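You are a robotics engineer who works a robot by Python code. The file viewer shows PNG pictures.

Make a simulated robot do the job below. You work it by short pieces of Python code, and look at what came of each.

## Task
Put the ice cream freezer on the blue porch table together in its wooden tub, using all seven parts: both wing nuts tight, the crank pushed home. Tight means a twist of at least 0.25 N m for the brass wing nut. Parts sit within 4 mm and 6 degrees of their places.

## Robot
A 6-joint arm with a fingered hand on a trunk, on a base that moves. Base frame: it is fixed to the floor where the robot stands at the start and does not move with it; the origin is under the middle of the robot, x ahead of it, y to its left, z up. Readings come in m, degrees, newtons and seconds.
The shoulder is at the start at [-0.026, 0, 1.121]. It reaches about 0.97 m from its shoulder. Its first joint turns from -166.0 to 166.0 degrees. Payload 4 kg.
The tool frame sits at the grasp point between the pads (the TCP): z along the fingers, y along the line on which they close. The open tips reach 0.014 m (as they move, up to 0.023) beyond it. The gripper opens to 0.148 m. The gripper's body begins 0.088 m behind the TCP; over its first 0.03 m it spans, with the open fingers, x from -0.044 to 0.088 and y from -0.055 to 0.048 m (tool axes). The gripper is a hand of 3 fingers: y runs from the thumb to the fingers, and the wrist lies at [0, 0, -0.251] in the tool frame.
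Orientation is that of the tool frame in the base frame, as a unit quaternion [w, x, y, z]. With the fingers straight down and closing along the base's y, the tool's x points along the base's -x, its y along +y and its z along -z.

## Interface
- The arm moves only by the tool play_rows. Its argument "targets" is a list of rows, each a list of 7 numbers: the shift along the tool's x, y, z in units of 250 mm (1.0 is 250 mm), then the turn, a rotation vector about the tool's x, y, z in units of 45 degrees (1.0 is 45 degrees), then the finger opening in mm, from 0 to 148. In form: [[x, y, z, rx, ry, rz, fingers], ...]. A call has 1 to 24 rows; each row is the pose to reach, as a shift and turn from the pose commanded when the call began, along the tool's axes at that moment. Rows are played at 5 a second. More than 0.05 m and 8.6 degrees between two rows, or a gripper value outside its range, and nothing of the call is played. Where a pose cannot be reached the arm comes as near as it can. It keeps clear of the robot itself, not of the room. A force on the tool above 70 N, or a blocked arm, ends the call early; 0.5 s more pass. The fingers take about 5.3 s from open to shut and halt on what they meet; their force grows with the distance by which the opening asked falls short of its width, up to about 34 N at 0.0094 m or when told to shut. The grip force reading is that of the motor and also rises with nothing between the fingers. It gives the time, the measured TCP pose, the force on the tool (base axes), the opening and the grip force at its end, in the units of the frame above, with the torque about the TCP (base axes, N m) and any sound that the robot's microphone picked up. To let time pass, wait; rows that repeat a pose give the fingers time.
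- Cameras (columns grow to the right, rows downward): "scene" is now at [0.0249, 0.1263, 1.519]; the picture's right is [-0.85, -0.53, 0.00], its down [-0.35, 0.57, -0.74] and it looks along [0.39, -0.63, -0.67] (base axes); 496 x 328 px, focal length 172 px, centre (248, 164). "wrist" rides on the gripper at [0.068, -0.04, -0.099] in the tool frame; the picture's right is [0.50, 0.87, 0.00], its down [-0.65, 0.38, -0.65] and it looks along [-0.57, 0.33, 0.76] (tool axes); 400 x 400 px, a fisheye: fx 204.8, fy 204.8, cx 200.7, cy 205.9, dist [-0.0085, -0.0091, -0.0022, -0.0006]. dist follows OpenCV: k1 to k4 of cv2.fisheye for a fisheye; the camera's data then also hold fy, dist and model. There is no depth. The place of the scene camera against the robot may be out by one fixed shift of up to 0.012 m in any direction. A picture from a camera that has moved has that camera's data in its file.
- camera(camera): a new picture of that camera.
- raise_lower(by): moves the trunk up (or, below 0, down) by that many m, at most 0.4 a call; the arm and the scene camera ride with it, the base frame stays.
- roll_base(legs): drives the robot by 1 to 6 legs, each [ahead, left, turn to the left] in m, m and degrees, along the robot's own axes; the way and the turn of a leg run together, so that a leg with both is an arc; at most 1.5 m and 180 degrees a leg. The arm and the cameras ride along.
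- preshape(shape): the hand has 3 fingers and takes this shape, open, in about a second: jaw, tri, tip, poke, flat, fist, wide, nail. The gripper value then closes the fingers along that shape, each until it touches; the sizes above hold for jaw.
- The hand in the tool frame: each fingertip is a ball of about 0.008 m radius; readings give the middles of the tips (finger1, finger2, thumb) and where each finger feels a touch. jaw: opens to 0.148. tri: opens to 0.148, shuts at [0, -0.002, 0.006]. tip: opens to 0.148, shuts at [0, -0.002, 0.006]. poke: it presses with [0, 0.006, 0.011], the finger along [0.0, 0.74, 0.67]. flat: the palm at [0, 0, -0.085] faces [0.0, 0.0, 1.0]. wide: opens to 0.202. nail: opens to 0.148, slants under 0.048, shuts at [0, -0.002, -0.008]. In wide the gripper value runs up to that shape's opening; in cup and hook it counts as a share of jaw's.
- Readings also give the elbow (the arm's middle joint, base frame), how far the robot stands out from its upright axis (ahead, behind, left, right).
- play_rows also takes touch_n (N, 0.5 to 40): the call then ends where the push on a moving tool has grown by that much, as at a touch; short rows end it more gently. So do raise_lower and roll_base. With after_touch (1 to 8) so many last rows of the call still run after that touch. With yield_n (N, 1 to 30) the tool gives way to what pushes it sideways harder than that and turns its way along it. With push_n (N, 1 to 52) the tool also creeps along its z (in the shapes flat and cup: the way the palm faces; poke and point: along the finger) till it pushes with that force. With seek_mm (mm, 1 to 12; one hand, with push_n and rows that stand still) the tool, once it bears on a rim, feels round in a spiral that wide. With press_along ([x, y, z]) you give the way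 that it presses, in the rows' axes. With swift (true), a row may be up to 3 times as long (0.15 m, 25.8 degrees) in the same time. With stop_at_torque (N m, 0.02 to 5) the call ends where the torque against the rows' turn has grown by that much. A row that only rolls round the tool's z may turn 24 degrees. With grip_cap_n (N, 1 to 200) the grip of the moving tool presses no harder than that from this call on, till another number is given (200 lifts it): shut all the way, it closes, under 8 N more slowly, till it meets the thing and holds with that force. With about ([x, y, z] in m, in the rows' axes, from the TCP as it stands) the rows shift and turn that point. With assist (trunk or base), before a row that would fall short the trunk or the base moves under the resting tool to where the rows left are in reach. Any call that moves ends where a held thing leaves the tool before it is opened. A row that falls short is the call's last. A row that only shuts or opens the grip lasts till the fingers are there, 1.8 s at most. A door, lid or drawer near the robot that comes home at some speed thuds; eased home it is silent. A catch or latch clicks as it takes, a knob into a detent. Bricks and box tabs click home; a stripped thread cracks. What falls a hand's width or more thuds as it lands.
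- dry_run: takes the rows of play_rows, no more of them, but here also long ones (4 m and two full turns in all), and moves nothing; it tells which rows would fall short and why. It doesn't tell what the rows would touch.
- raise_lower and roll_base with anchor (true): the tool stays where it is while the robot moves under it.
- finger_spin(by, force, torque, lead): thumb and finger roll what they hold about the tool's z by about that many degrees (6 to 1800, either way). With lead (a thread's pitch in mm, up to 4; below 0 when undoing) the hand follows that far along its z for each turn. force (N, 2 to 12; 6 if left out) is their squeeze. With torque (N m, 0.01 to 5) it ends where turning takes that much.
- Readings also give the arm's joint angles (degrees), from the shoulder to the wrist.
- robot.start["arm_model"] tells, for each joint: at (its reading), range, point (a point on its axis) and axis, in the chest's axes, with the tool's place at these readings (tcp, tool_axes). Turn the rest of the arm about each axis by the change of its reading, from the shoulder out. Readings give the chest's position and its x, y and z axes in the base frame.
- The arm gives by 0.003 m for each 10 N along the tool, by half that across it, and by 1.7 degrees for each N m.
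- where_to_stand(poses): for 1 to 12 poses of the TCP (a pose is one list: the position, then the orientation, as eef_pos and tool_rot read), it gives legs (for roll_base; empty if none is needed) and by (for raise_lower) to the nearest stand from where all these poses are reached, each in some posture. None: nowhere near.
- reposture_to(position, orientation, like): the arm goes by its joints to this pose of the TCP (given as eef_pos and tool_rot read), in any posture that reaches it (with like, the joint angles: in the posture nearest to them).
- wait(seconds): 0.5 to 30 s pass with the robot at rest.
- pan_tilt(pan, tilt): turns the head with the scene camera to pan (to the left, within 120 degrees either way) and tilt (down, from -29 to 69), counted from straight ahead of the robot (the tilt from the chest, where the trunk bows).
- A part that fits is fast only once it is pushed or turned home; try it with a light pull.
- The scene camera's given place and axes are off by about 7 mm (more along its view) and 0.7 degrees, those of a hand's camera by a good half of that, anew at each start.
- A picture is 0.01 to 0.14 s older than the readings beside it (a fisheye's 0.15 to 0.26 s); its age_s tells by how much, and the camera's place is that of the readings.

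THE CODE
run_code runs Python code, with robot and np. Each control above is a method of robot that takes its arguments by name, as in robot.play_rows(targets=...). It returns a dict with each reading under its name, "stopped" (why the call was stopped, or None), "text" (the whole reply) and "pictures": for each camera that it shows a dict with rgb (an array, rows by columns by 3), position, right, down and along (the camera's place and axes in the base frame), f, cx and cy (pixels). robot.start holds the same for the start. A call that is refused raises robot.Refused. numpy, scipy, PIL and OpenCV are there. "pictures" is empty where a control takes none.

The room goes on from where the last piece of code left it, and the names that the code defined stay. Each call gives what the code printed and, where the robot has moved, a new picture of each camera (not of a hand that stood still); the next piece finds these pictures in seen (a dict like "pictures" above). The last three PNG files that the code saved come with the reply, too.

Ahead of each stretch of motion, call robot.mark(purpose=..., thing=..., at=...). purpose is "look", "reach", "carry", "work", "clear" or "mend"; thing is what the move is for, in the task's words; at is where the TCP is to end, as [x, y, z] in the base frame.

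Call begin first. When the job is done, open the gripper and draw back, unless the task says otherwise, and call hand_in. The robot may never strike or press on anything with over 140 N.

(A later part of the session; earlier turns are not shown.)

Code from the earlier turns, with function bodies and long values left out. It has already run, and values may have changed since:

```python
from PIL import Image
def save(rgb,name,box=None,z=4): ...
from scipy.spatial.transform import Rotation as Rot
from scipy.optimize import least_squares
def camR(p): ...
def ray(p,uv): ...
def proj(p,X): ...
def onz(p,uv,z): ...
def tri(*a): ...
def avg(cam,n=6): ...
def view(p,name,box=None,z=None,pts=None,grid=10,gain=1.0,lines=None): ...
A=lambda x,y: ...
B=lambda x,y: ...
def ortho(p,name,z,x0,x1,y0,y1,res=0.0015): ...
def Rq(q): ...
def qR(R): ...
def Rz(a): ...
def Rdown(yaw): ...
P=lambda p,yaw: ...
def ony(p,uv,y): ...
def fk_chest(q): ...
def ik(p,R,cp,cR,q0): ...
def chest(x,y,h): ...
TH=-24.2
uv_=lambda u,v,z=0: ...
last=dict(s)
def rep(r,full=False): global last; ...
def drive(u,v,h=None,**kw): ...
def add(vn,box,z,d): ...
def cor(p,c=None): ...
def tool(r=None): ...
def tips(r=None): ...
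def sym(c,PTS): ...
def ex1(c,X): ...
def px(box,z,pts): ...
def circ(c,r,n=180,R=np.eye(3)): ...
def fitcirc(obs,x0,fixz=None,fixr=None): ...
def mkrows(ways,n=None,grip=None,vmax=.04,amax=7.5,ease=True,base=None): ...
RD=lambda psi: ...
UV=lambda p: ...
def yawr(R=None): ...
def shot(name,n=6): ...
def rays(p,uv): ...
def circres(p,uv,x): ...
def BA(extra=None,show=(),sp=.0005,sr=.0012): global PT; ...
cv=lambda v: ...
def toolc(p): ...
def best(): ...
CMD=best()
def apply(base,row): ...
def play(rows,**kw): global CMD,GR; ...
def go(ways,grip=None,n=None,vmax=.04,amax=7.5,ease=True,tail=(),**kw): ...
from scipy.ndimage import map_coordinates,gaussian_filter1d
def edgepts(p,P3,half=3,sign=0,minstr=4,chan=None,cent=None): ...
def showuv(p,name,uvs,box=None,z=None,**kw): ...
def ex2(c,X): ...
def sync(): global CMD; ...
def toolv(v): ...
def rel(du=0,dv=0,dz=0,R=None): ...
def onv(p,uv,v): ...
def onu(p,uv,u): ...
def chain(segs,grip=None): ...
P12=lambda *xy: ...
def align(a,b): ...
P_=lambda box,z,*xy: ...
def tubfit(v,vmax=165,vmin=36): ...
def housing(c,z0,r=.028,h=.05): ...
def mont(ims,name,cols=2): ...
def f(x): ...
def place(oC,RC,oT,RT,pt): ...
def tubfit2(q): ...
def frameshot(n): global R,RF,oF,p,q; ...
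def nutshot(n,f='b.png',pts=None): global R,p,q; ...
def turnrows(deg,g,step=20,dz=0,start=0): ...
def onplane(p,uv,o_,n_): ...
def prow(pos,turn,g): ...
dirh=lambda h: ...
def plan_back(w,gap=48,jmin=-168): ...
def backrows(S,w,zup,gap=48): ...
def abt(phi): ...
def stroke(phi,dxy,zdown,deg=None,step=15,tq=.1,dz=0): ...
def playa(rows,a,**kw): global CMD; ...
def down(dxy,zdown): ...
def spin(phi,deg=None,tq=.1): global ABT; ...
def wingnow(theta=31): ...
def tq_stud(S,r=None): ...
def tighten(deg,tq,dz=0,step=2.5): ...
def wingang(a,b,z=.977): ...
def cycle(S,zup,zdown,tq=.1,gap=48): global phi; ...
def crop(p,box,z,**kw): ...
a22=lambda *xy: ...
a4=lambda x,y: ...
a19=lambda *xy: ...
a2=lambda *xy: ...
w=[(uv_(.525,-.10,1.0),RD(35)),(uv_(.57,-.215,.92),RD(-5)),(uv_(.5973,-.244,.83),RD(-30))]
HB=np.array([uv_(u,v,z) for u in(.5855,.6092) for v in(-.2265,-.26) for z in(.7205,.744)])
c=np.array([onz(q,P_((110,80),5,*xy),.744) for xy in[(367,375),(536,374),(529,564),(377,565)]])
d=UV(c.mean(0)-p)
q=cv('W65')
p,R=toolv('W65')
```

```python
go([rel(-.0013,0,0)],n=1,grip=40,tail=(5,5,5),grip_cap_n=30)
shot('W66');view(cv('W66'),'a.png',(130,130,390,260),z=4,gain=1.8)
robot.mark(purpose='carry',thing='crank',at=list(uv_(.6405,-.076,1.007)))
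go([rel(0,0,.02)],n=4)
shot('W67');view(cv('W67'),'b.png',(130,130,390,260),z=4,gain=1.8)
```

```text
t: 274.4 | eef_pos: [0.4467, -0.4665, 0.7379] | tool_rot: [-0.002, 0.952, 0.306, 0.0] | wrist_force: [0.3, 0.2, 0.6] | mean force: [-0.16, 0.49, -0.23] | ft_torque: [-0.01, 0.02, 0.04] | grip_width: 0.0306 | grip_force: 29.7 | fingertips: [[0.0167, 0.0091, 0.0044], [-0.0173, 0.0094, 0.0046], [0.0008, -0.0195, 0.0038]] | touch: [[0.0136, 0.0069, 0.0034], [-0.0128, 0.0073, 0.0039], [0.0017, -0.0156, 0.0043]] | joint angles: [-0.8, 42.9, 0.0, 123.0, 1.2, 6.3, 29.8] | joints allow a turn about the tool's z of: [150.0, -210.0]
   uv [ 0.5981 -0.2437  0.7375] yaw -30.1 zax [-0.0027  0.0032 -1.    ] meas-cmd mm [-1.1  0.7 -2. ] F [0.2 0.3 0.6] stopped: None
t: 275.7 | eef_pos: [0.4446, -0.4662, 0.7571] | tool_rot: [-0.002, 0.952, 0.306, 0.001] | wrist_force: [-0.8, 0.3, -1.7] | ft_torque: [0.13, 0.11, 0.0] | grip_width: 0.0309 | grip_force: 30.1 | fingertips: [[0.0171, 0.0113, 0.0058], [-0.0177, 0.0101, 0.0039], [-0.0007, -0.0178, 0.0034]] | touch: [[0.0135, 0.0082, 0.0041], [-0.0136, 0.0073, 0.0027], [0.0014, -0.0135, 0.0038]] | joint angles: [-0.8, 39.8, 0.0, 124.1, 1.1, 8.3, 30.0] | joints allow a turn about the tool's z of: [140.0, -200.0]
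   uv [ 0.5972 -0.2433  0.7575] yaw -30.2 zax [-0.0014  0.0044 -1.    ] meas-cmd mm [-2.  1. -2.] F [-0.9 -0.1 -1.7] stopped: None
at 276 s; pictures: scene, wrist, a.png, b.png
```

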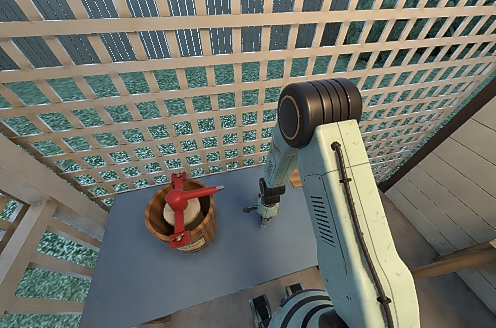

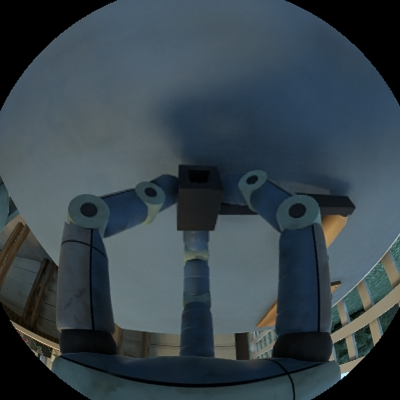

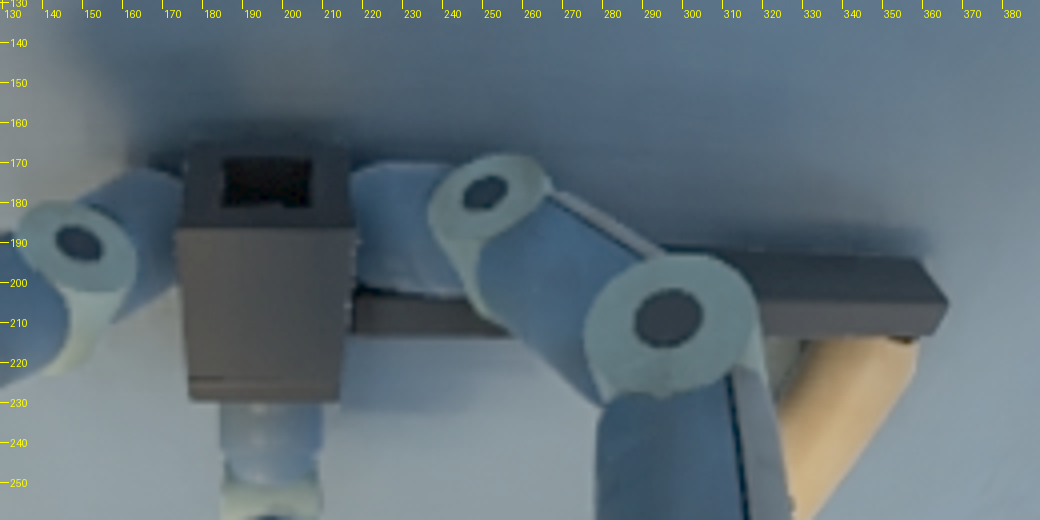

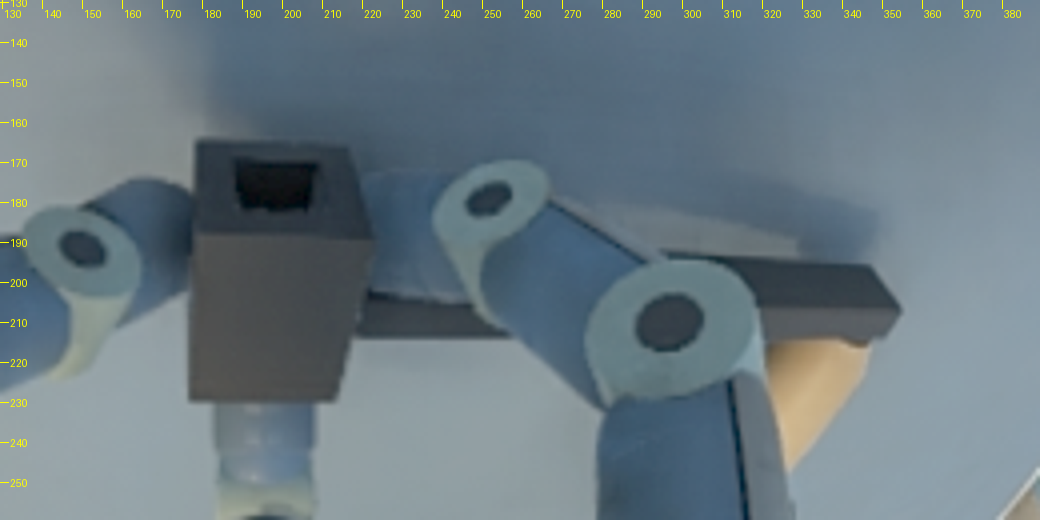

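```python
hw=.0119;CM=np.array([[-hw,0,-hw],[hw,0,-hw],[-hw,0,hw],[hw,0,hw],[-hw,-.0335,hw],[hw,-.0335,hw],[.1325,-.0148,-.009],[.1325,-.0148,.009],[.1325,-.0228,.009]])
RT=Rz(TH)
def crankfit(v,uvs,idx=None,quiet=False):
    q=cv(v);p,R=toolv(v);idx=list(range(len(uvs))) if idx is None else idx
    def f(x): return (proj(q,x[:3]+CM[idx]@(RT@Rot.from_rotvec(x[3:]).as_matrix()).T)-np.array(uvs)).ravel()
    r=least_squares(f,np.r_[p+uv_(0,.016,-.005),0,0,0],x_scale=.01);o=r.x[:3];RC=RT@Rot.from_rotvec(r.x[3:]).as_matrix()
    sd=np.sqrt(np.diag(np.linalg.inv(r.jac.T@r.jac)))*.35
    if not quiet: print(v,'mouth',UV(o),'rel tcp',UV(o-p),'rot',np.degrees(r.x[3:]).round(2),'rms',np.sqrt(np.mean(r.fun**2)).round(2),'sd',sd[:3],np.degrees(sd[3:]).round(2))
    return o,RC
B_=lambda L_:px((130,130),4,L_)
crankfit('W65',B_([(181,145),(331,142),(167,229),(342,229),(185,396),(330,396),(914,244),(945,289),(928,322)]))
crankfit('W66',B_([(186,141),(341,141),(176,228),(355,228),(190,402),(338,402),(918,258),(949,303),(932,337)]))
o,RC=crankfit('W67',B_([(196,139),(349,147),(192,233),(373,240),(188,402),(335,403),(869,265),(903,311),(885,339)]))
shot('W68');view(cv('W68'),'b.png',(130,130,390,260),z=4,gain=1.8,pts=o+CM@RC.T)
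```

```text
W65 mouth [ 0.5984 -0.2288  0.7308] rel tcp [-0.0017  0.0168 -0.0076] rot [ 0.   -0.69  0.6 ] rms 0.88 sd [0.0002 0.0003 0.0004] [0.42 0.2  0.16]
W66 mouth [ 0.5974 -0.2264  0.7321] rel tcp [-0.0001  0.0186 -0.0049] rot [-0.67 -0.2  -0.98] rms 0.85 sd [0.0002 0.0003 0.0004] [0.41 0.19 0.15]
W67 mouth [ 0.5995 -0.2256  0.7534] rel tcp [ 0.0017  0.0181 -0.0045] rot [ 1.79  4.24 -5.71] rms 0.63 sd [0.0002 0.0003 0.0004] [0.4  0.18 0.15]
at 276 s; pictures: b.png
```

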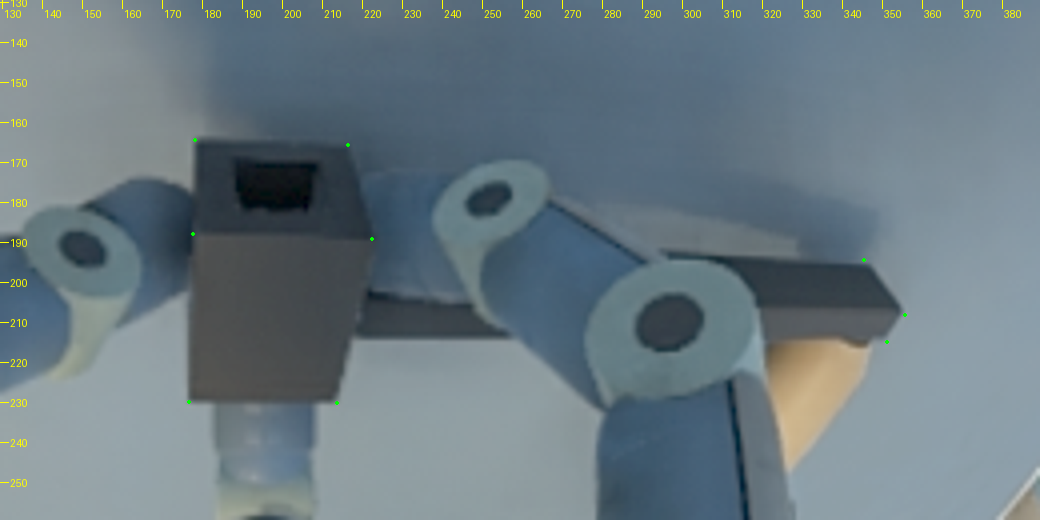

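```python
CO={'W65':B_([(181,145),(331,142),(167,229),(342,229),(185,396),(330,396),(914,244),(945,289),(928,322)]),'W66':B_([(186,141),(341,141),(176,228),(355,228),(190,402),(338,402),(918,258),(949,303),(932,337)]),
'W67':B_([(196,139),(349,147),(192,233),(373,240),(188,402),(335,403),(869,265),(903,311),(885,339)]),'W64':px((110,80),5,[(378,310),(526,309),(367,375),(536,374),(377,565),(529,564),(1149,434),(1186,475),(1173,509)])}
def model(m):
    hw,ln,xe,y0,y1,hz=m;return np.array([[-hw,0,-hw],[hw,0,-hw],[-hw,0,hw],[hw,0,hw],[-hw,-ln,hw],[hw,-ln,hw],[xe,y0,-hz],[xe,y0,hz],[xe,y1,hz]])
def f(x):
    M=model(x[:6]);r=[]
    for j,v in enumerate(CO):
        y=x[6+6*j:12+6*j];r.append((proj(cv(v),y[:3]+M@(RT@Rot.from_rotvec(y[3:]).as_matrix()).T)-np.array(CO[v])).ravel()/.35)
        if v in('W64','W65'): r.append([y[3]/.005,(y[4]-.004)/.005,y[5]/.005,(y[2]-.7322)/.001])
    r.append((x[:6]-np.array([.0118,.0335,.1325,-.0148,-.0228,.009]))/.0007);return np.concatenate(r)
r=least_squares(f,np.r_[[.0118,.0335,.1325,-.0148,-.0228,.009],np.tile(np.r_[uv_(.598,-.228,.735),0,0,0],4)],x_scale=.01);print(r.x[:6],np.sqrt(np.mean(r.fun**2)));CM=model(r.x[:6])
for v in CO:o_,R_c=crankfit(v,CO[v])
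o,RC=crankfit('W67',CO['W67']);p,R=toolv('W67');sync()
go([place(o,RC,uv_(.61,-.205,.87),RT,p),place(o,RC,uv_(.633,-.155,.985),RT,p),place(o,RC,uv_(.6405,-.108,1.0016),RT,p)],vmax=.03)
shot('W69');q=cv('W69');p,R=toolv('W69');view(q,'a.png',z=3,grid=50,gain=1.4);view(q,'b.png',(130,130,390,260),z=4,gain=1.8);view(q,'c.png',(160,80,240,200),z=9,gain=1.6)
```

```text
[ 0.0117  0.0329  0.1336 -0.0144 -0.0229  0.0072] 0.8520493921497078
W65 mouth [ 0.5986 -0.2278  0.7326] rel tcp [-0.0016  0.0178 -0.0059] rot [ 0.26  0.05 -0.18] rms 0.3 sd [0.0002 0.0003 0.0004] [0.43 0.19 0.15]
W66 mouth [ 0.5975 -0.2253  0.7338] rel tcp [ 0.      0.0197 -0.0032] rot [-0.5   0.5  -1.71] rms 0.36 sd [0.0002 0.0003 0.0004] [0.42 0.18 0.15]
W67 mouth [ 0.5996 -0.2245  0.7551] rel tcp [ 0.0018  0.0191 -0.0027] rot [ 1.88  4.85 -6.4 ] rms 0.27 sd [0.0002 0.0003 0.0004] [0.41 0.17 0.15]
W64 mouth [ 0.5972 -0.2273  0.7338] rel tcp [ 0.0023  0.0177 -0.0443] rot [-0.33  0.12  0.03] rms 0.19 sd [0.0002 0.0003 0.0007] [0.58 0.29 0.18]
W67 mouth [ 0.5996 -0.2245  0.7551] rel tcp [ 0.0018  0.0191 -0.0027] rot [ 1.88  4.85 -6.4 ] rms 0.27 sd [0.0002 0.0003 0.0004] [0.41 0.17 0.15]
t: 278.6 | eef_pos: [0.5328, -0.3788, 1.0046] | tool_rot: [0.039, 0.933, 0.358, 0.02] | wrist_force: [-0.3, -0.5, -1.6] | ft_torque: [0.12, 0.15, -0.01] | grip_width: 0.0304 | grip_force: 29.7 | fingertips: [[0.0178, 0.0085, 0.0049], [-0.0152, 0.0103, 0.0047], [-0.0007, -0.0178, 0.0034]] | touch: [[0.0163, 0.0065, 0.0032], [-0.0108, 0.0081, 0.0037], [0.002, -0.0139, 0.0038]] | joint angles: [-18.4, 10.6, 0.0, 115.3, -7.9, 42.7, 47.7] | joints allow a turn about the tool's z of: [120.0, -220.0]
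   uv [ 0.6404 -0.128   1.0046] yaw -23.9 zax [ 0.0834 -0.0257 -0.9962] meas-cmd mm [ 0.4 -1.2  0.1] F [-0.1 -0.6 -1.6] stopped: None
at 279 s; pictures: scene, wrist, a.png, b.png, c.png
```

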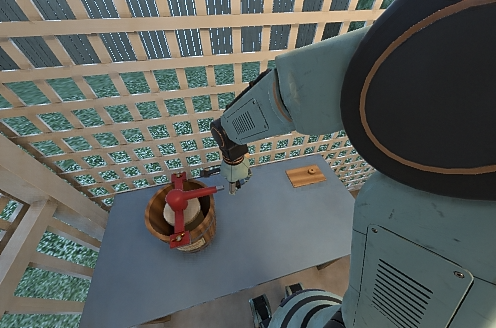

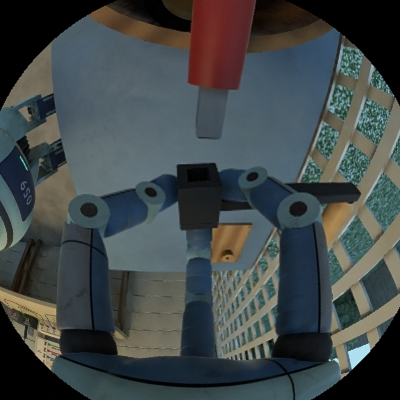

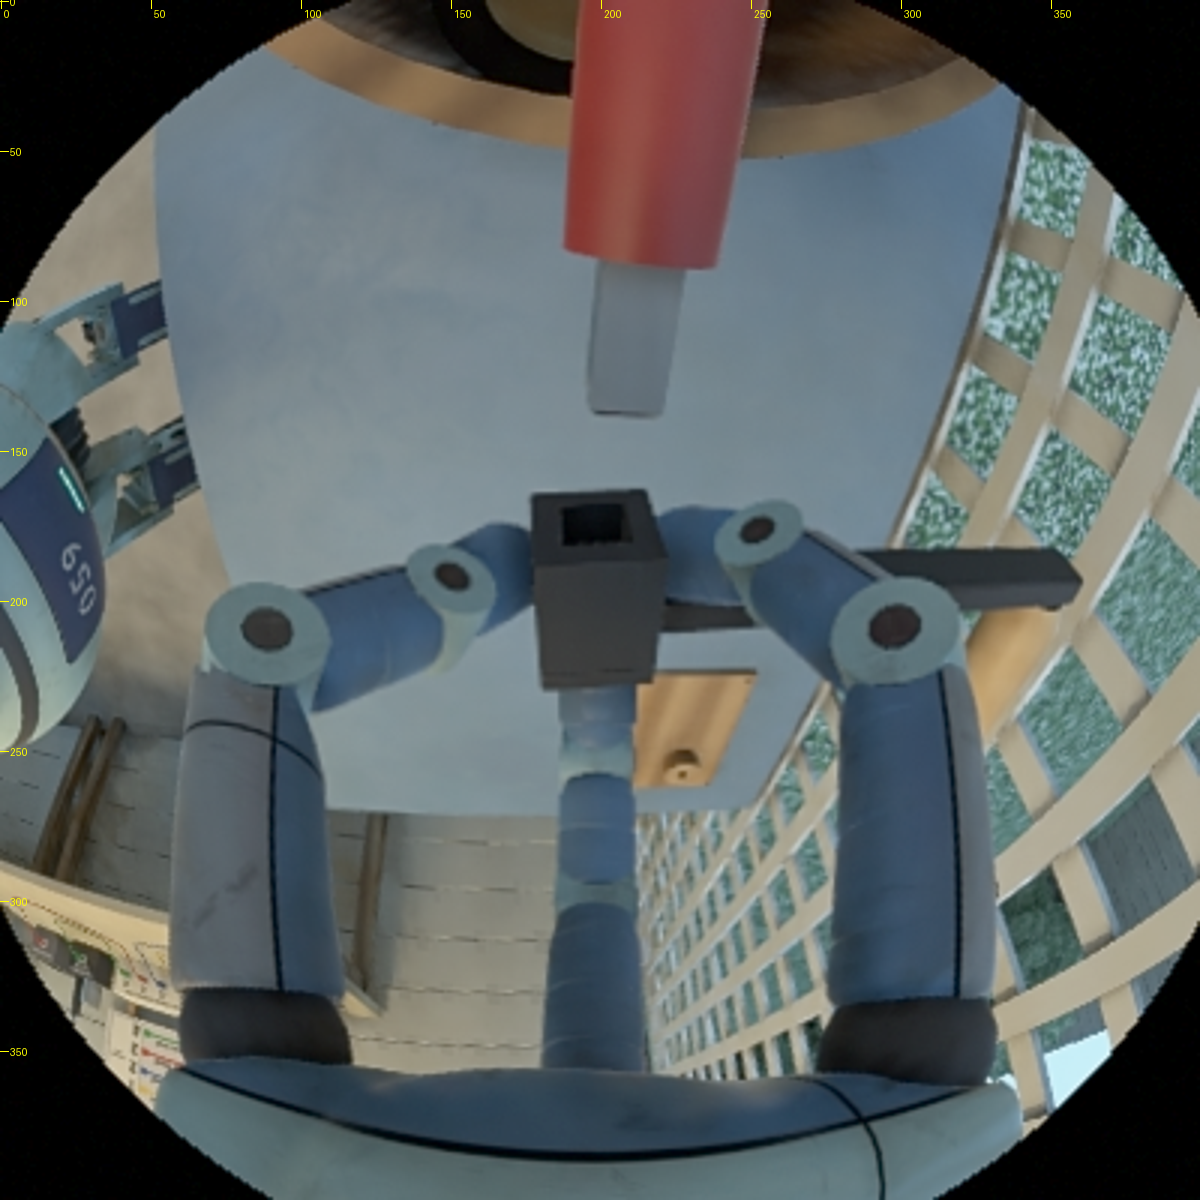

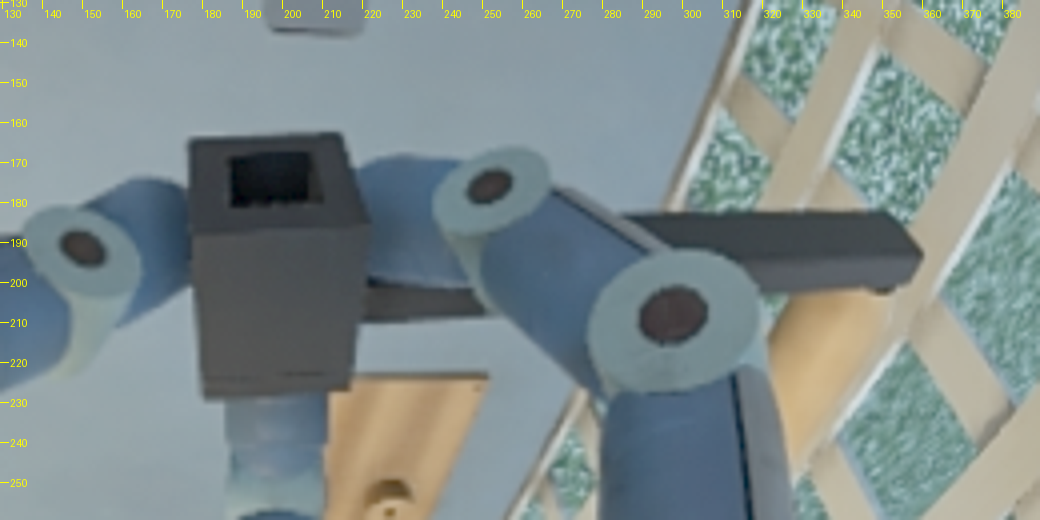

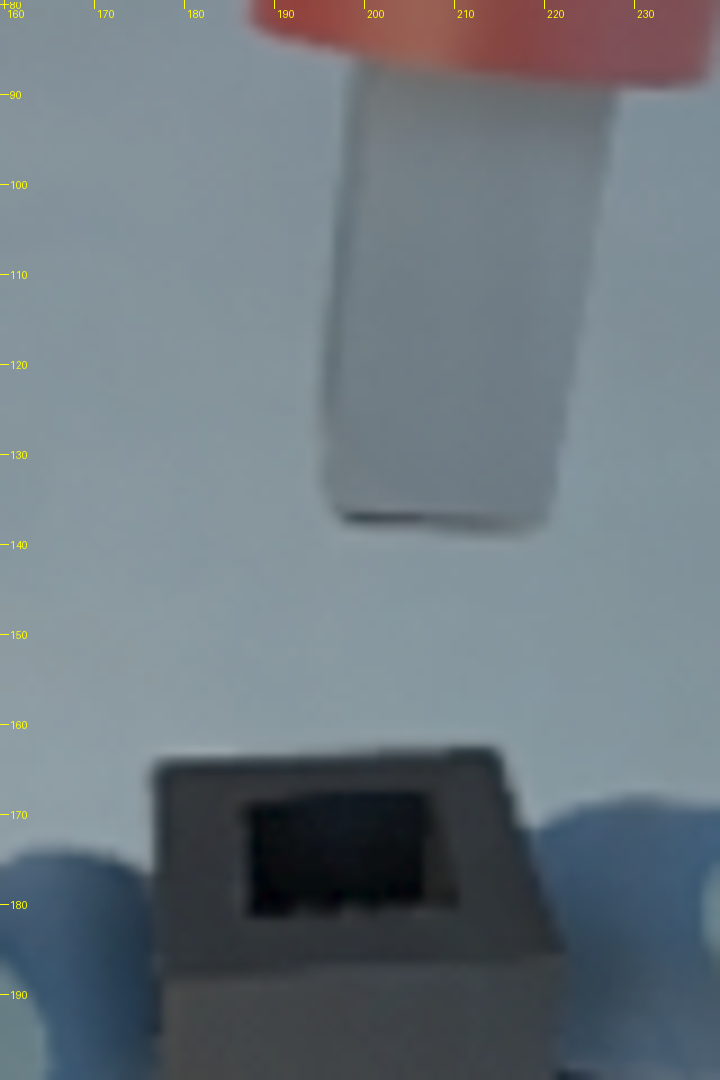

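```python
o,RC=crankfit('W69',B_([(188,139),(341,132),(192,233),(371,224),(202,402),(352,392),(889,210),(925,255),(906,288)]))
def sil(q,x,vs):
    # x: u at v=-0.05, z, yaw, radius
    ax=uv_(-x[2],1,0);ax/=np.linalg.norm(ax);c0=uv_(x[0],-.05,x[1]);w=q['position']-c0;w-=ax*(w@ax);D=np.linalg.norm(w);w/=D;t=np.cross(ax,w);s_=x[3]/D
    return [c0+np.outer(vs+.05,ax)+x[3]*(s_*w+sg*np.sqrt(1-s_*s_)*t) for sg in(1,-1)]
x0=np.array([.6405,1.0016,0,.0112]);vs=np.linspace(-.052,.035,24);TD={}
def red(q,uv):
    g=q['rgb'].astype(float);c=[map_coordinates(g[...,k],[uv[:,1],uv[:,0]],order=1) for k in range(3)];return (c[0]-c[1])/(c[0]+c[1]+1)
for v in ['W69','W63','W62','W61','W40','W43','W44','W47','W50','W27','W42','W46','W38','W41']:
    q=cv(v);S2_=sil(q,x0,vs);cl=np.array([uv_(x0[0],a,x0[1]) for a in vs]);uc=proj(q,cl);out=[]
    for k in(0,1):
        ue=proj(q,S2_[k]);nn=ue-uc;t=np.gradient(ue,axis=0);t/=np.linalg.norm(t,axis=1)[:,None];nn-=t*np.sum(nn*t,1)[:,None];nn/=np.linalg.norm(nn,axis=1)[:,None]
        for i in range(len(vs)):
            ss=np.arange(-4.5,4.51,.1);pp=ue[i]+ss[:,None]*nn[i]
            if pp.min()<2 or pp.max()>397:continue
            rr=red(q,pp)
            if rr[:10].mean()>.25 and rr[-10:].mean()<.16 and red(q,np.array([uc[i]+3*t[i],uc[i]-3*t[i]])).min()>.15:
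                g=q['rgb'].astype(float);pr=np.stack([map_coordinates(g[...,c],[pp[:,1],pp[:,0]],order=1) for c in range(3)],1);dd=gaussian_filter1d(pr,6,axis=0,order=1)
                j0=np.argmax(rr<(rr[:10].mean()*.35+rr[-10:].mean()*.65));lo=max(j0-12,0);j=lo+np.argmax(np.linalg.norm(dd[lo:j0+12],axis=1));out.append((k,i,pp[j],nn[i]))
    if len(out)>5:TD[v]=out
vv=list(TD)
def f(x):
    r=[]
    for j,v in enumerate(vv):
        q=dict(cv(v));q['position']=q['position']+uv_(x[4+2*j],0,x[5+2*j]);U=[proj(q,S_) for S_ in sil(q,x[:4],vs)]
        r+=[(pt-U[k][i])@n_/.6 for k,i,pt,n_ in TD[v]]
    return np.r_[r,x[4:]/.0008]
r=least_squares(f,np.r_[x0,np.zeros(2*len(vv))],x_scale=.001,loss='soft_l1');print(r.x[:4],np.sqrt(np.mean(r.fun**2)))
for j,v in enumerate(vv):print(v,len(TD[v]),r.x[4+2*j:6+2*j])
q=cv('W69');zs=r.x[1]
for xy in[(352,70),(321,480),(620,95),(553,500),(440,527)]:print(UV(onz(q,P_((160,80),9,*xy),zs+.006)))
for xy in[(242,802),(435,789),(247,917),(460,908)]:print(RC.T@(onplane(q,P_((160,80),9,*xy),o,RC[:,1])-o))
```

```text
W69 mouth [ 0.6386 -0.1084  1.0015] rel tcp [-0.0009  0.0205 -0.0032] rot [-0.11  1.44  4.7 ] rms 0.26 sd [0.0001 0.0003 0.0004] [0.41 0.17 0.14]
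[ 0.6408  0.9997 -0.0026  0.0128] 1.1724744647046041
W69 9 [-0.0007  0.0036]
W63 29 [ 0.0003 -0.0005]
W62 32 [0.0001 0.0005]
W61 29 [0.0003 0.0008]
W40 23 [0.0001 0.0004]
W43 40 [-0.0006 -0.0005]
W44 27 [0.0007 0.0003]
W47 31 [-0.0001 -0.0002]
W50 38 [-0.0003 -0.0005]
W27 30 [-0.0011 -0.0002]
W42 10 [ 0.0003 -0.    ]
W46 7 [ 0.0003 -0.0012]
W38 14 [0.     0.0005]
W41 14 [ 0.0001 -0.0005]
[ 0.6339 -0.0601  1.0057]
[ 0.6345 -0.0822  1.0057]
[ 0.647  -0.0599  1.0057]
[ 0.647  -0.0824  1.0057]
[ 0.6411 -0.0845  1.0057]
[-0.006  -0.     -0.0061]
[ 0.0066  0.     -0.0066]
[-0.0064 -0.      0.0066]
[ 0.0062 -0.      0.0067]
at 279 s; pictures: none, as the robot has not moved
```

```python
print(o, UV(o)); print(RC); print(CM)
print(CMD)
```

```text
[ 0.538  -0.3607  1.0015] [ 0.6386 -0.1084  1.0015]
[[ 0.9424  0.3337  0.0241]
 [-0.3337  0.9427 -0.0075]
 [-0.0252 -0.0009  0.9997]]
[[-0.0117  0.     -0.0117]
 [ 0.0117  0.     -0.0117]
 [-0.0117  0.      0.0117]
 [ 0.0117  0.      0.0117]
 [-0.0117 -0.0329  0.0117]
 [ 0.0117 -0.0329  0.0117]
 [ 0.1336 -0.0144 -0.0072]
 [ 0.1336 -0.0144  0.0072]
 [ 0.1336 -0.0229  0.0072]]
(array([ 0.5318, -0.378 ,  1.0045]), array([[ 0.7422,  0.6668,  0.0672],
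       [ 0.6701, -0.7401, -0.0563],
       [ 0.0122,  0.0868, -0.9962]]))
at 279 s; pictures: none, as the robot has not moved
```

```python
q=cv('W69')
sh=np.array([uv_(.6408+a,-.0845,1.000+b) for a in(-.00625,.00625) for b in (-.00625,.00625)]+[uv_(.6408+a,-.060,1.000+b) for a in(-.00625,.00625) for b in (-.00625,.00625)])
view(q,'a.png',(0,0,400,400),z=3,gain=1.6,pts=np.vstack([o+CM@RC.T,sh]))
print(last.keys()); print(last['text'] if 'text' in last else '')
```

```text
dict_keys(['stopped', 'text', 't', 'eef_pos', 'tool_rot', 'wrist_force', 'ft_torque', 'grip_width', 'grip_force', 'shape', 'fingertips', 'touch', 'joint angles', 'elbow', "joints allow a turn about the tool's z of", 'trunk travel left (down, up)', 'robot x, y, heading', 'stands out', 'chest position', 'chest axes', 'head pan, tilt', 'pictures'])
t: 278.6
eef_pos: [0.5328, -0.3788, 1.0046]
tool_rot: [0.039, 0.933, 0.358, 0.02]
wrist_force: [-0.3, -0.5, -1.6]
ft_torque: [0.12, 0.15, -0.01]
grip_width: 0.0304
grip_force: 29.7
shape: jaw
fingertips: [[0.0178, 0.0085, 0.0049], [-0.0152, 0.0103, 0.0047], [-0.0007, -0.0178, 0.0034]]
touch: [[0.0163, 0.0065, 0.0032], [-0.0108, 0.0081, 0.0037], [0.002, -0.0139, 0.0038]]
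joint angles: [-18.4, 10.6, 0.0, 115.3, -7.9, 42.7, 47.7]
elbow: [0.2361, -0.3472, 1.4629]
joints allow a turn about the tool's z of: [120.0, -220.0]
trunk travel left (down, up): [-0.271, 0.046]
robot x, y, heading: [0.1117, -0.3228, -24.4]
stands out: [0.458, 0.281, 0.352, 0.26]
chest position: [0.0605, -0.3014, 1.125]
chest axes: [[0.9045, -0.404, -0.1369], [0.4078, 0.9131, -0.0001], [0.125, -0.0558, 0.9906]]
head pan, tilt: [-15.1, 48.0]
at 279 s; pictures: a.png
```

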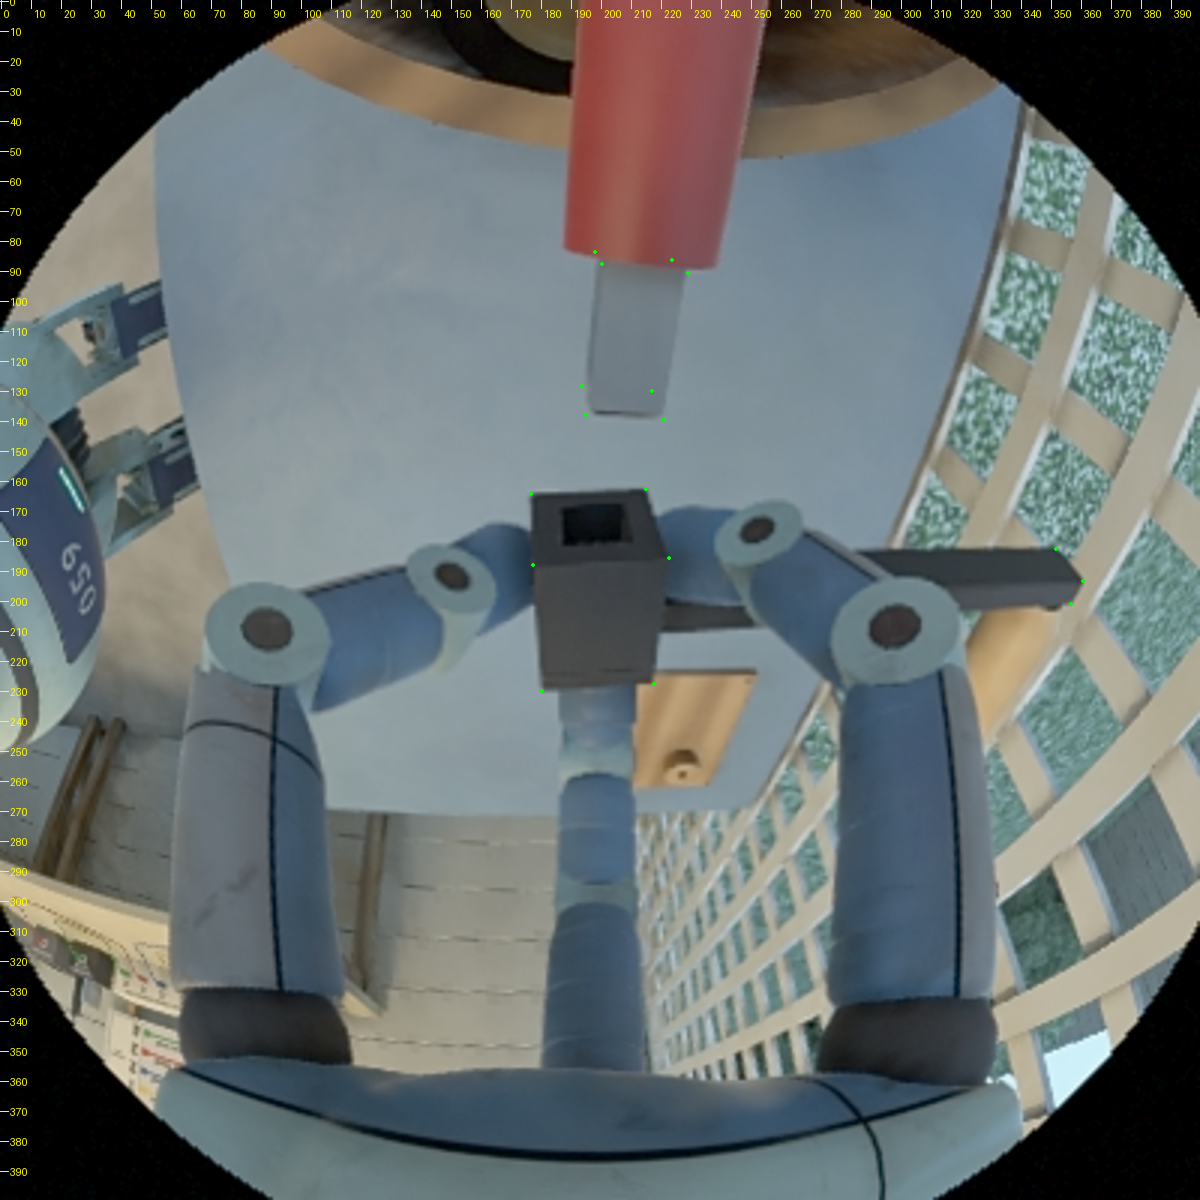

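```python
p,R=toolv('W69')
w=place(o,RC,uv_(.6408,-.0895,1.000),RT,p)
wh=place(o,RC,uv_(.6408,-.060,1.000),RT,p)
robot.mark(purpose='carry',thing='crank',at=[float(x) for x in wh[0]])
go([w],vmax=.008,amax=2.0)
shot('W70'); q=cv('W70')
view(q,'a.png',(120,60,300,240),z=6,gain=1.8,pts=sh)
view(q,'b.png',(130,130,390,260),z=4,gain=1.8)
```

```text
t: 280.2 | eef_pos: [0.5404, -0.3598, 1.0015] | tool_rot: [0.049, 0.947, 0.317, 0.029] | wrist_force: [-0.2, -0.1, -2.1] | ft_torque: [0.13, 0.15, 0.0] | grip_width: 0.0304 | grip_force: 30.4 | fingertips: [[0.0174, 0.0095, 0.0049], [-0.0154, 0.01, 0.0045], [-0.0007, -0.0178, 0.0034]] | touch: [[0.0153, 0.0068, 0.0047], [-0.0117, 0.008, 0.0036], [0.0019, -0.014, 0.0039]] | joint angles: [-21.3, 11.2, 0.0, 115.3, -10.3, 41.3, 57.4] | joints allow a turn about the tool's z of: [110.0, -230.0]
   uv [ 0.6407 -0.1092  1.0025] yaw -28.8 zax [ 0.1104 -0.0323 -0.9934] meas-cmd mm [ 0.3 -1.3 -0.5] F [-0.1 -0.2 -2.1] stopped: None
at 280 s; pictures: scene, wrist, a.png, b.png
```

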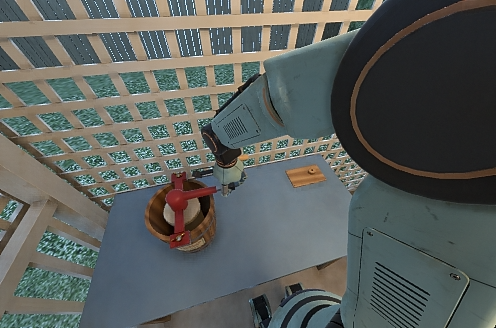

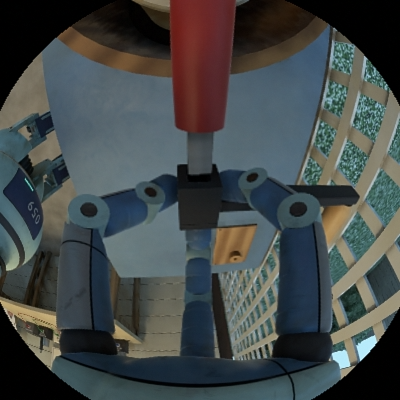

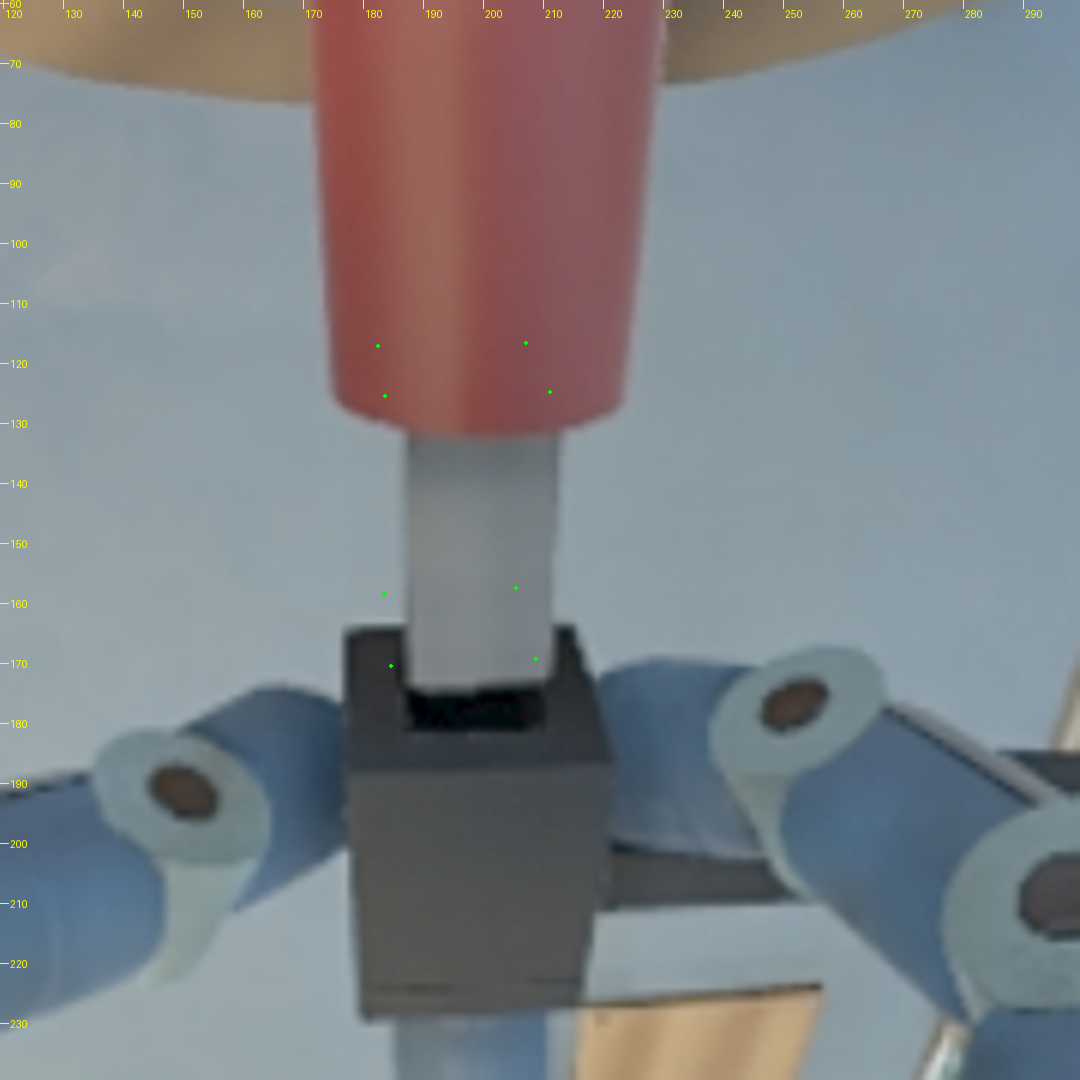

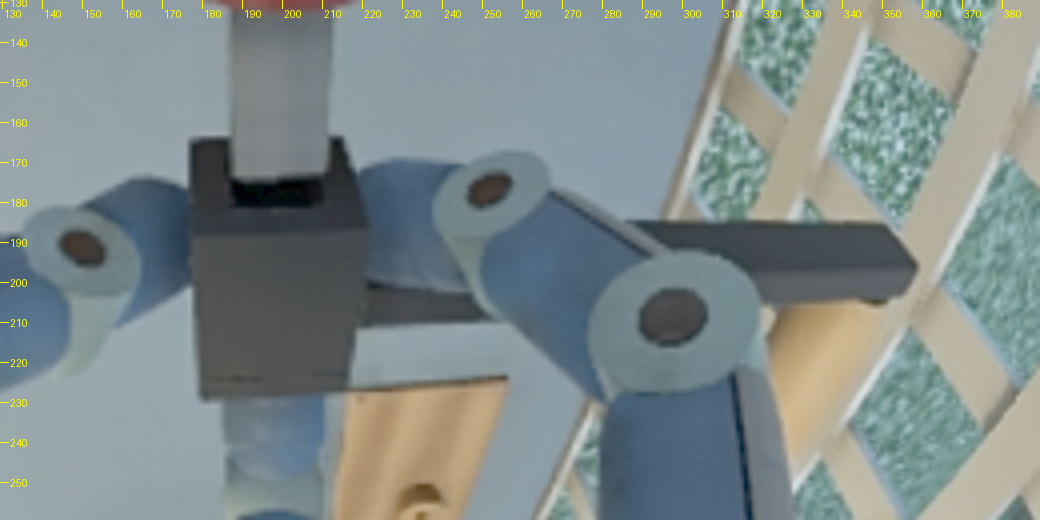

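```python
o,RC=crankfit('W70',B_([(188,140),(343,136),(191,235),(369,228),(200,401),(350,393),(884,223),(919,266),(900,299)]))
for n in ['W69','W70']:
    print(n,UV(cv(n)['position']),UV(toolv(n)[0]))
T=lambda x,y:(x/6+120-.5,y/6+60-.5)
for nm,pt,z in [('tipL',(409,691),1.00625),('tipR',(551,680),1.00625),('baseL',(411,432),1.00625),('baseR',(561,430),1.00625)]:
    print(nm,UV(onz(q,*T(*pt),z)) if True else 0)
view(q,'a.png',(170,150,230,200),z=18,gain=2.2)
g=q['rgb'].astype(float).mean(2)
np.set_printoptions(linewidth=220)
for y in (140,150,160,168,171,176,178,180): print(y,g[y,182:218].round(0).astype(int))
shot('S70'); view(cv('S70'),'b.png',(195,165,245,215),z=20,gain=1.5,pts=np.vstack([o+CM@RC.T,sh]))
```

```text
W70 mouth [ 0.6421 -0.0921  0.9996] rel tcp [ 0.0011  0.0196 -0.0038] rot [ 0.14 -0.78 -0.91] rms 0.26 sd [0.0001 0.0003 0.0004] [0.41 0.17 0.15]
W69 [ 0.6254 -0.0453  1.096 ] [ 0.6395 -0.1289  1.0047]
W70 [ 0.6311 -0.0271  1.0944] [ 0.641  -0.1117  1.0034]
Traceback (most recent call last):
  File "code96", line 6, in <module>
    print(nm,UV(onz(q,*T(*pt),z)) if True else 0)
                ~~~^^^^^^^^^^^^^
TypeError: onz() takes 3 positional arguments but 4 were given
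at 280 s; pictures: none, as the robot has not moved
```

```python
for nm,pt,z in [('tipL',(409,691),1.00625),('tipR',(551,680),1.00625),('baseL',(411,432),1.00625),('baseR',(561,430),1.00625)]:
    print(nm,UV(onz(q,T(*pt),z)))
view(q,'a.png',(170,150,230,200),z=18,gain=2.2)
g=q['rgb'].astype(float).mean(2)
np.set_printoptions(linewidth=220)
for y in (140,150,160,168,171,176,178,180): print(y,g[y,182:218].round(0).astype(int))
shot('S70'); view(cv('S70'),'b.png',(195,165,245,215),z=20,gain=1.5,pts=np.vstack([o+CM@RC.T,sh]))
```

```text
tipL [ 0.636  -0.0872  1.0063]
tipR [ 0.6485 -0.0868  1.0063]
baseL [ 0.6365 -0.0631  1.0063]
baseR [ 0.6481 -0.0632  1.0063]
140 [107 106 107 107  96  77  62  61  62  63  63  64  63  65  65  65  65  65  64  63  62  62  62  62  63  64  64  65  65  65  64  89 103 106 105 104]
150 [107 107 107 108 101  90  79  77  77  77  78  79  78  79  79  80  79  79  78  76  74  73  73  73  73  73  73  74  73  73  84  98 107 106 105 105]
160 [108 109 109 109 103  85  67  76  76  75  75  76  77  78  78  78  78  77  77  76  73  73  72  72  72  72  73  73  72  73  99 108 107 106 105 106]
168 [14 14 14 13 10 27 52 75 75 75 75 76 76 77 77 77 77 78 76 75 73 73 71 71 71 71 72 72 72 61 28  9  8  6 21 68]
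171 [14 15 14 13  6 20 48 76 77 75 75 75 75 76 76 77 76 77 76 76 74 72 71 72 71 73 73 74 72 46 22  9 10  9 10 35]
176 [15 15 15 15 18  9  1  0  0  2  2  2  1  1  1  2  2  1  0  0  0  0  0  0  1  2  3  3  7 12 12 12 12 12 12 12]
178 [15 15 15 15 17  9  2  0  0  0  0  0  1  1  0  1  1  1  2  1  1  1  2  1  1  2  3  4  6 12 14 13 14 14 14 14]
180 [16 15 15 15 16 14  8  1  1  1  0  1  0  1  1  1  1  1  1  1  1  1  1  1  1  2  4  6  8 14 15 15 15 15 15 15]
at 280 s; pictures: a.png, b.png
```

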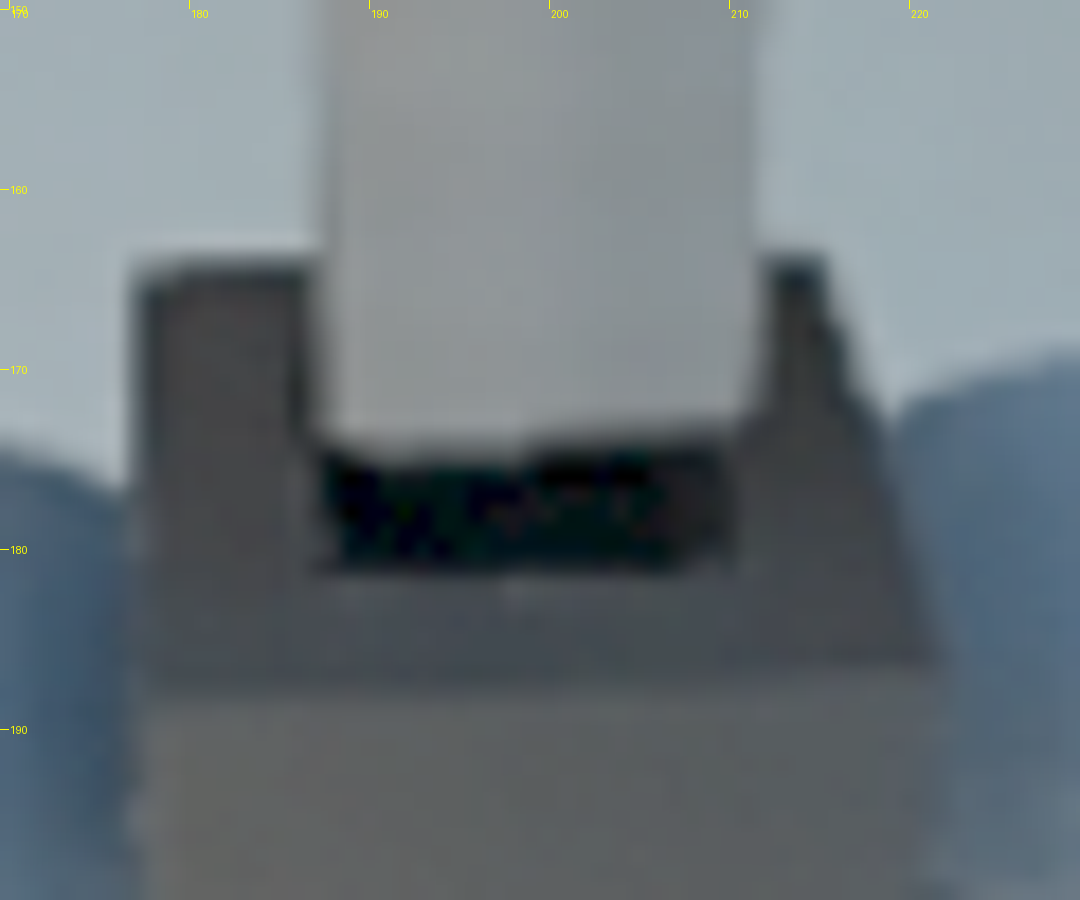

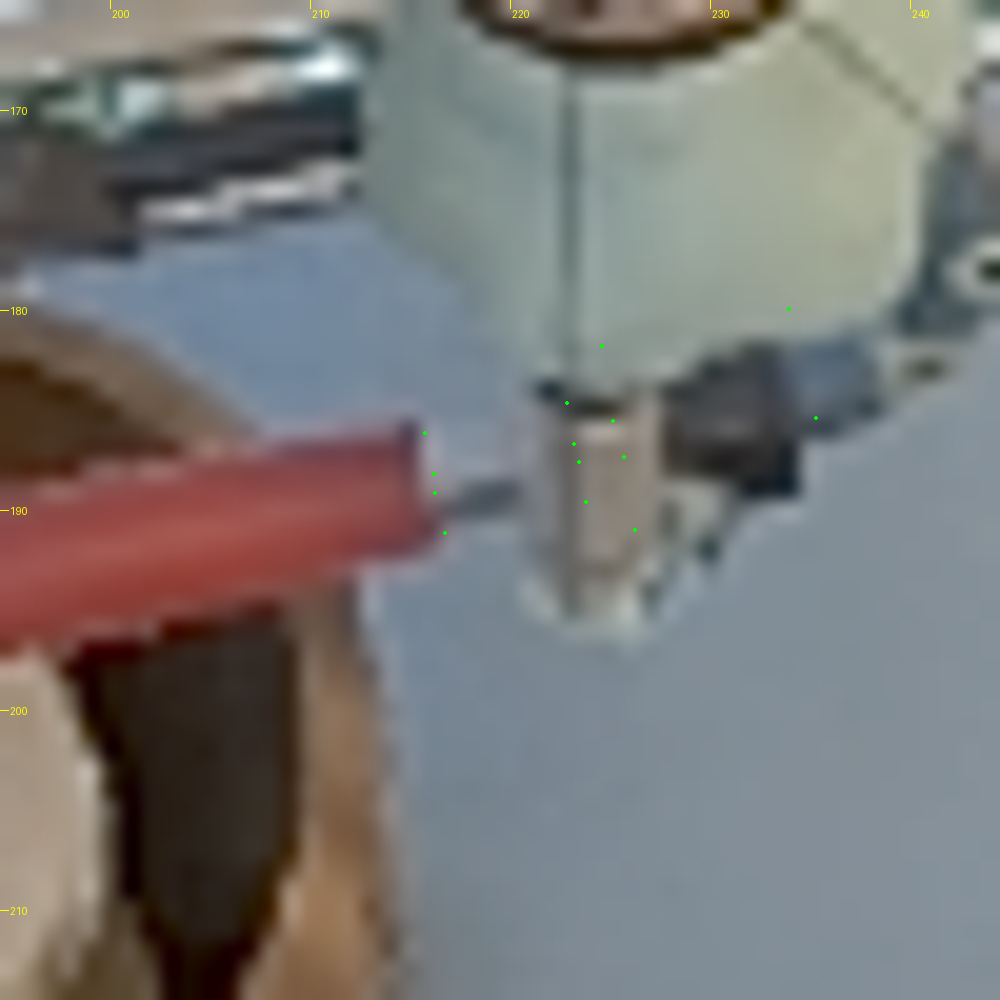

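```python
p,R=toolv('W70')
w1=place(o,RC,uv_(.6423,-.089,1.0004),RT,p)
w2=place(o,RC,uv_(.6423,-.061,1.0004),RT,p)
robot.mark(purpose='work',thing='crank',at=[float(x) for x in w2[0]])
print(UV(w1[0]),UV(w2[0]))
go([w1,w2],n=20,ease=False,touch_n=6)
shot('W71'); q=cv('W71')
view(q,'a.png',(120,60,300,240),z=6,gain=1.8)
view(q,'b.png',(130,130,390,260),z=4,gain=1.8)
```

```text
[ 0.641  -0.1048  1.0038] [ 0.641  -0.0768  1.0038]
t: 284.7 | eef_pos: [0.5517, -0.3323, 1.0025] | tool_rot: [0.046, 0.944, 0.325, 0.023] | wrist_force: [0.0, -1.9, -3.0] | ft_torque: [0.03, 0.17, 0.02] | grip_width: 0.0295 | grip_force: 29.5 | fingertips: [[0.0181, 0.0102, 0.0041], [-0.0161, 0.0103, 0.0055], [0.0004, -0.0182, 0.0035]] | touch: [[0.0151, 0.0073, 0.0036], [-0.012, 0.0083, 0.0038], [0.0021, -0.0143, 0.0048]] | joint angles: [-25.2, 13.3, 0.0, 112.3, -11.0, 43.6, 60.5] | joints allow a turn about the tool's z of: [110.0, -230.0]
   uv [ 0.6403 -0.0782  1.0029] yaw -27.8 zax [ 0.0975 -0.0359 -0.9946] meas-cmd mm [-0.7 -1.4 -0.9] F [ 0.8 -1.7 -3. ] stopped: None
at 285 s; pictures: scene, wrist, a.png, b.png
```

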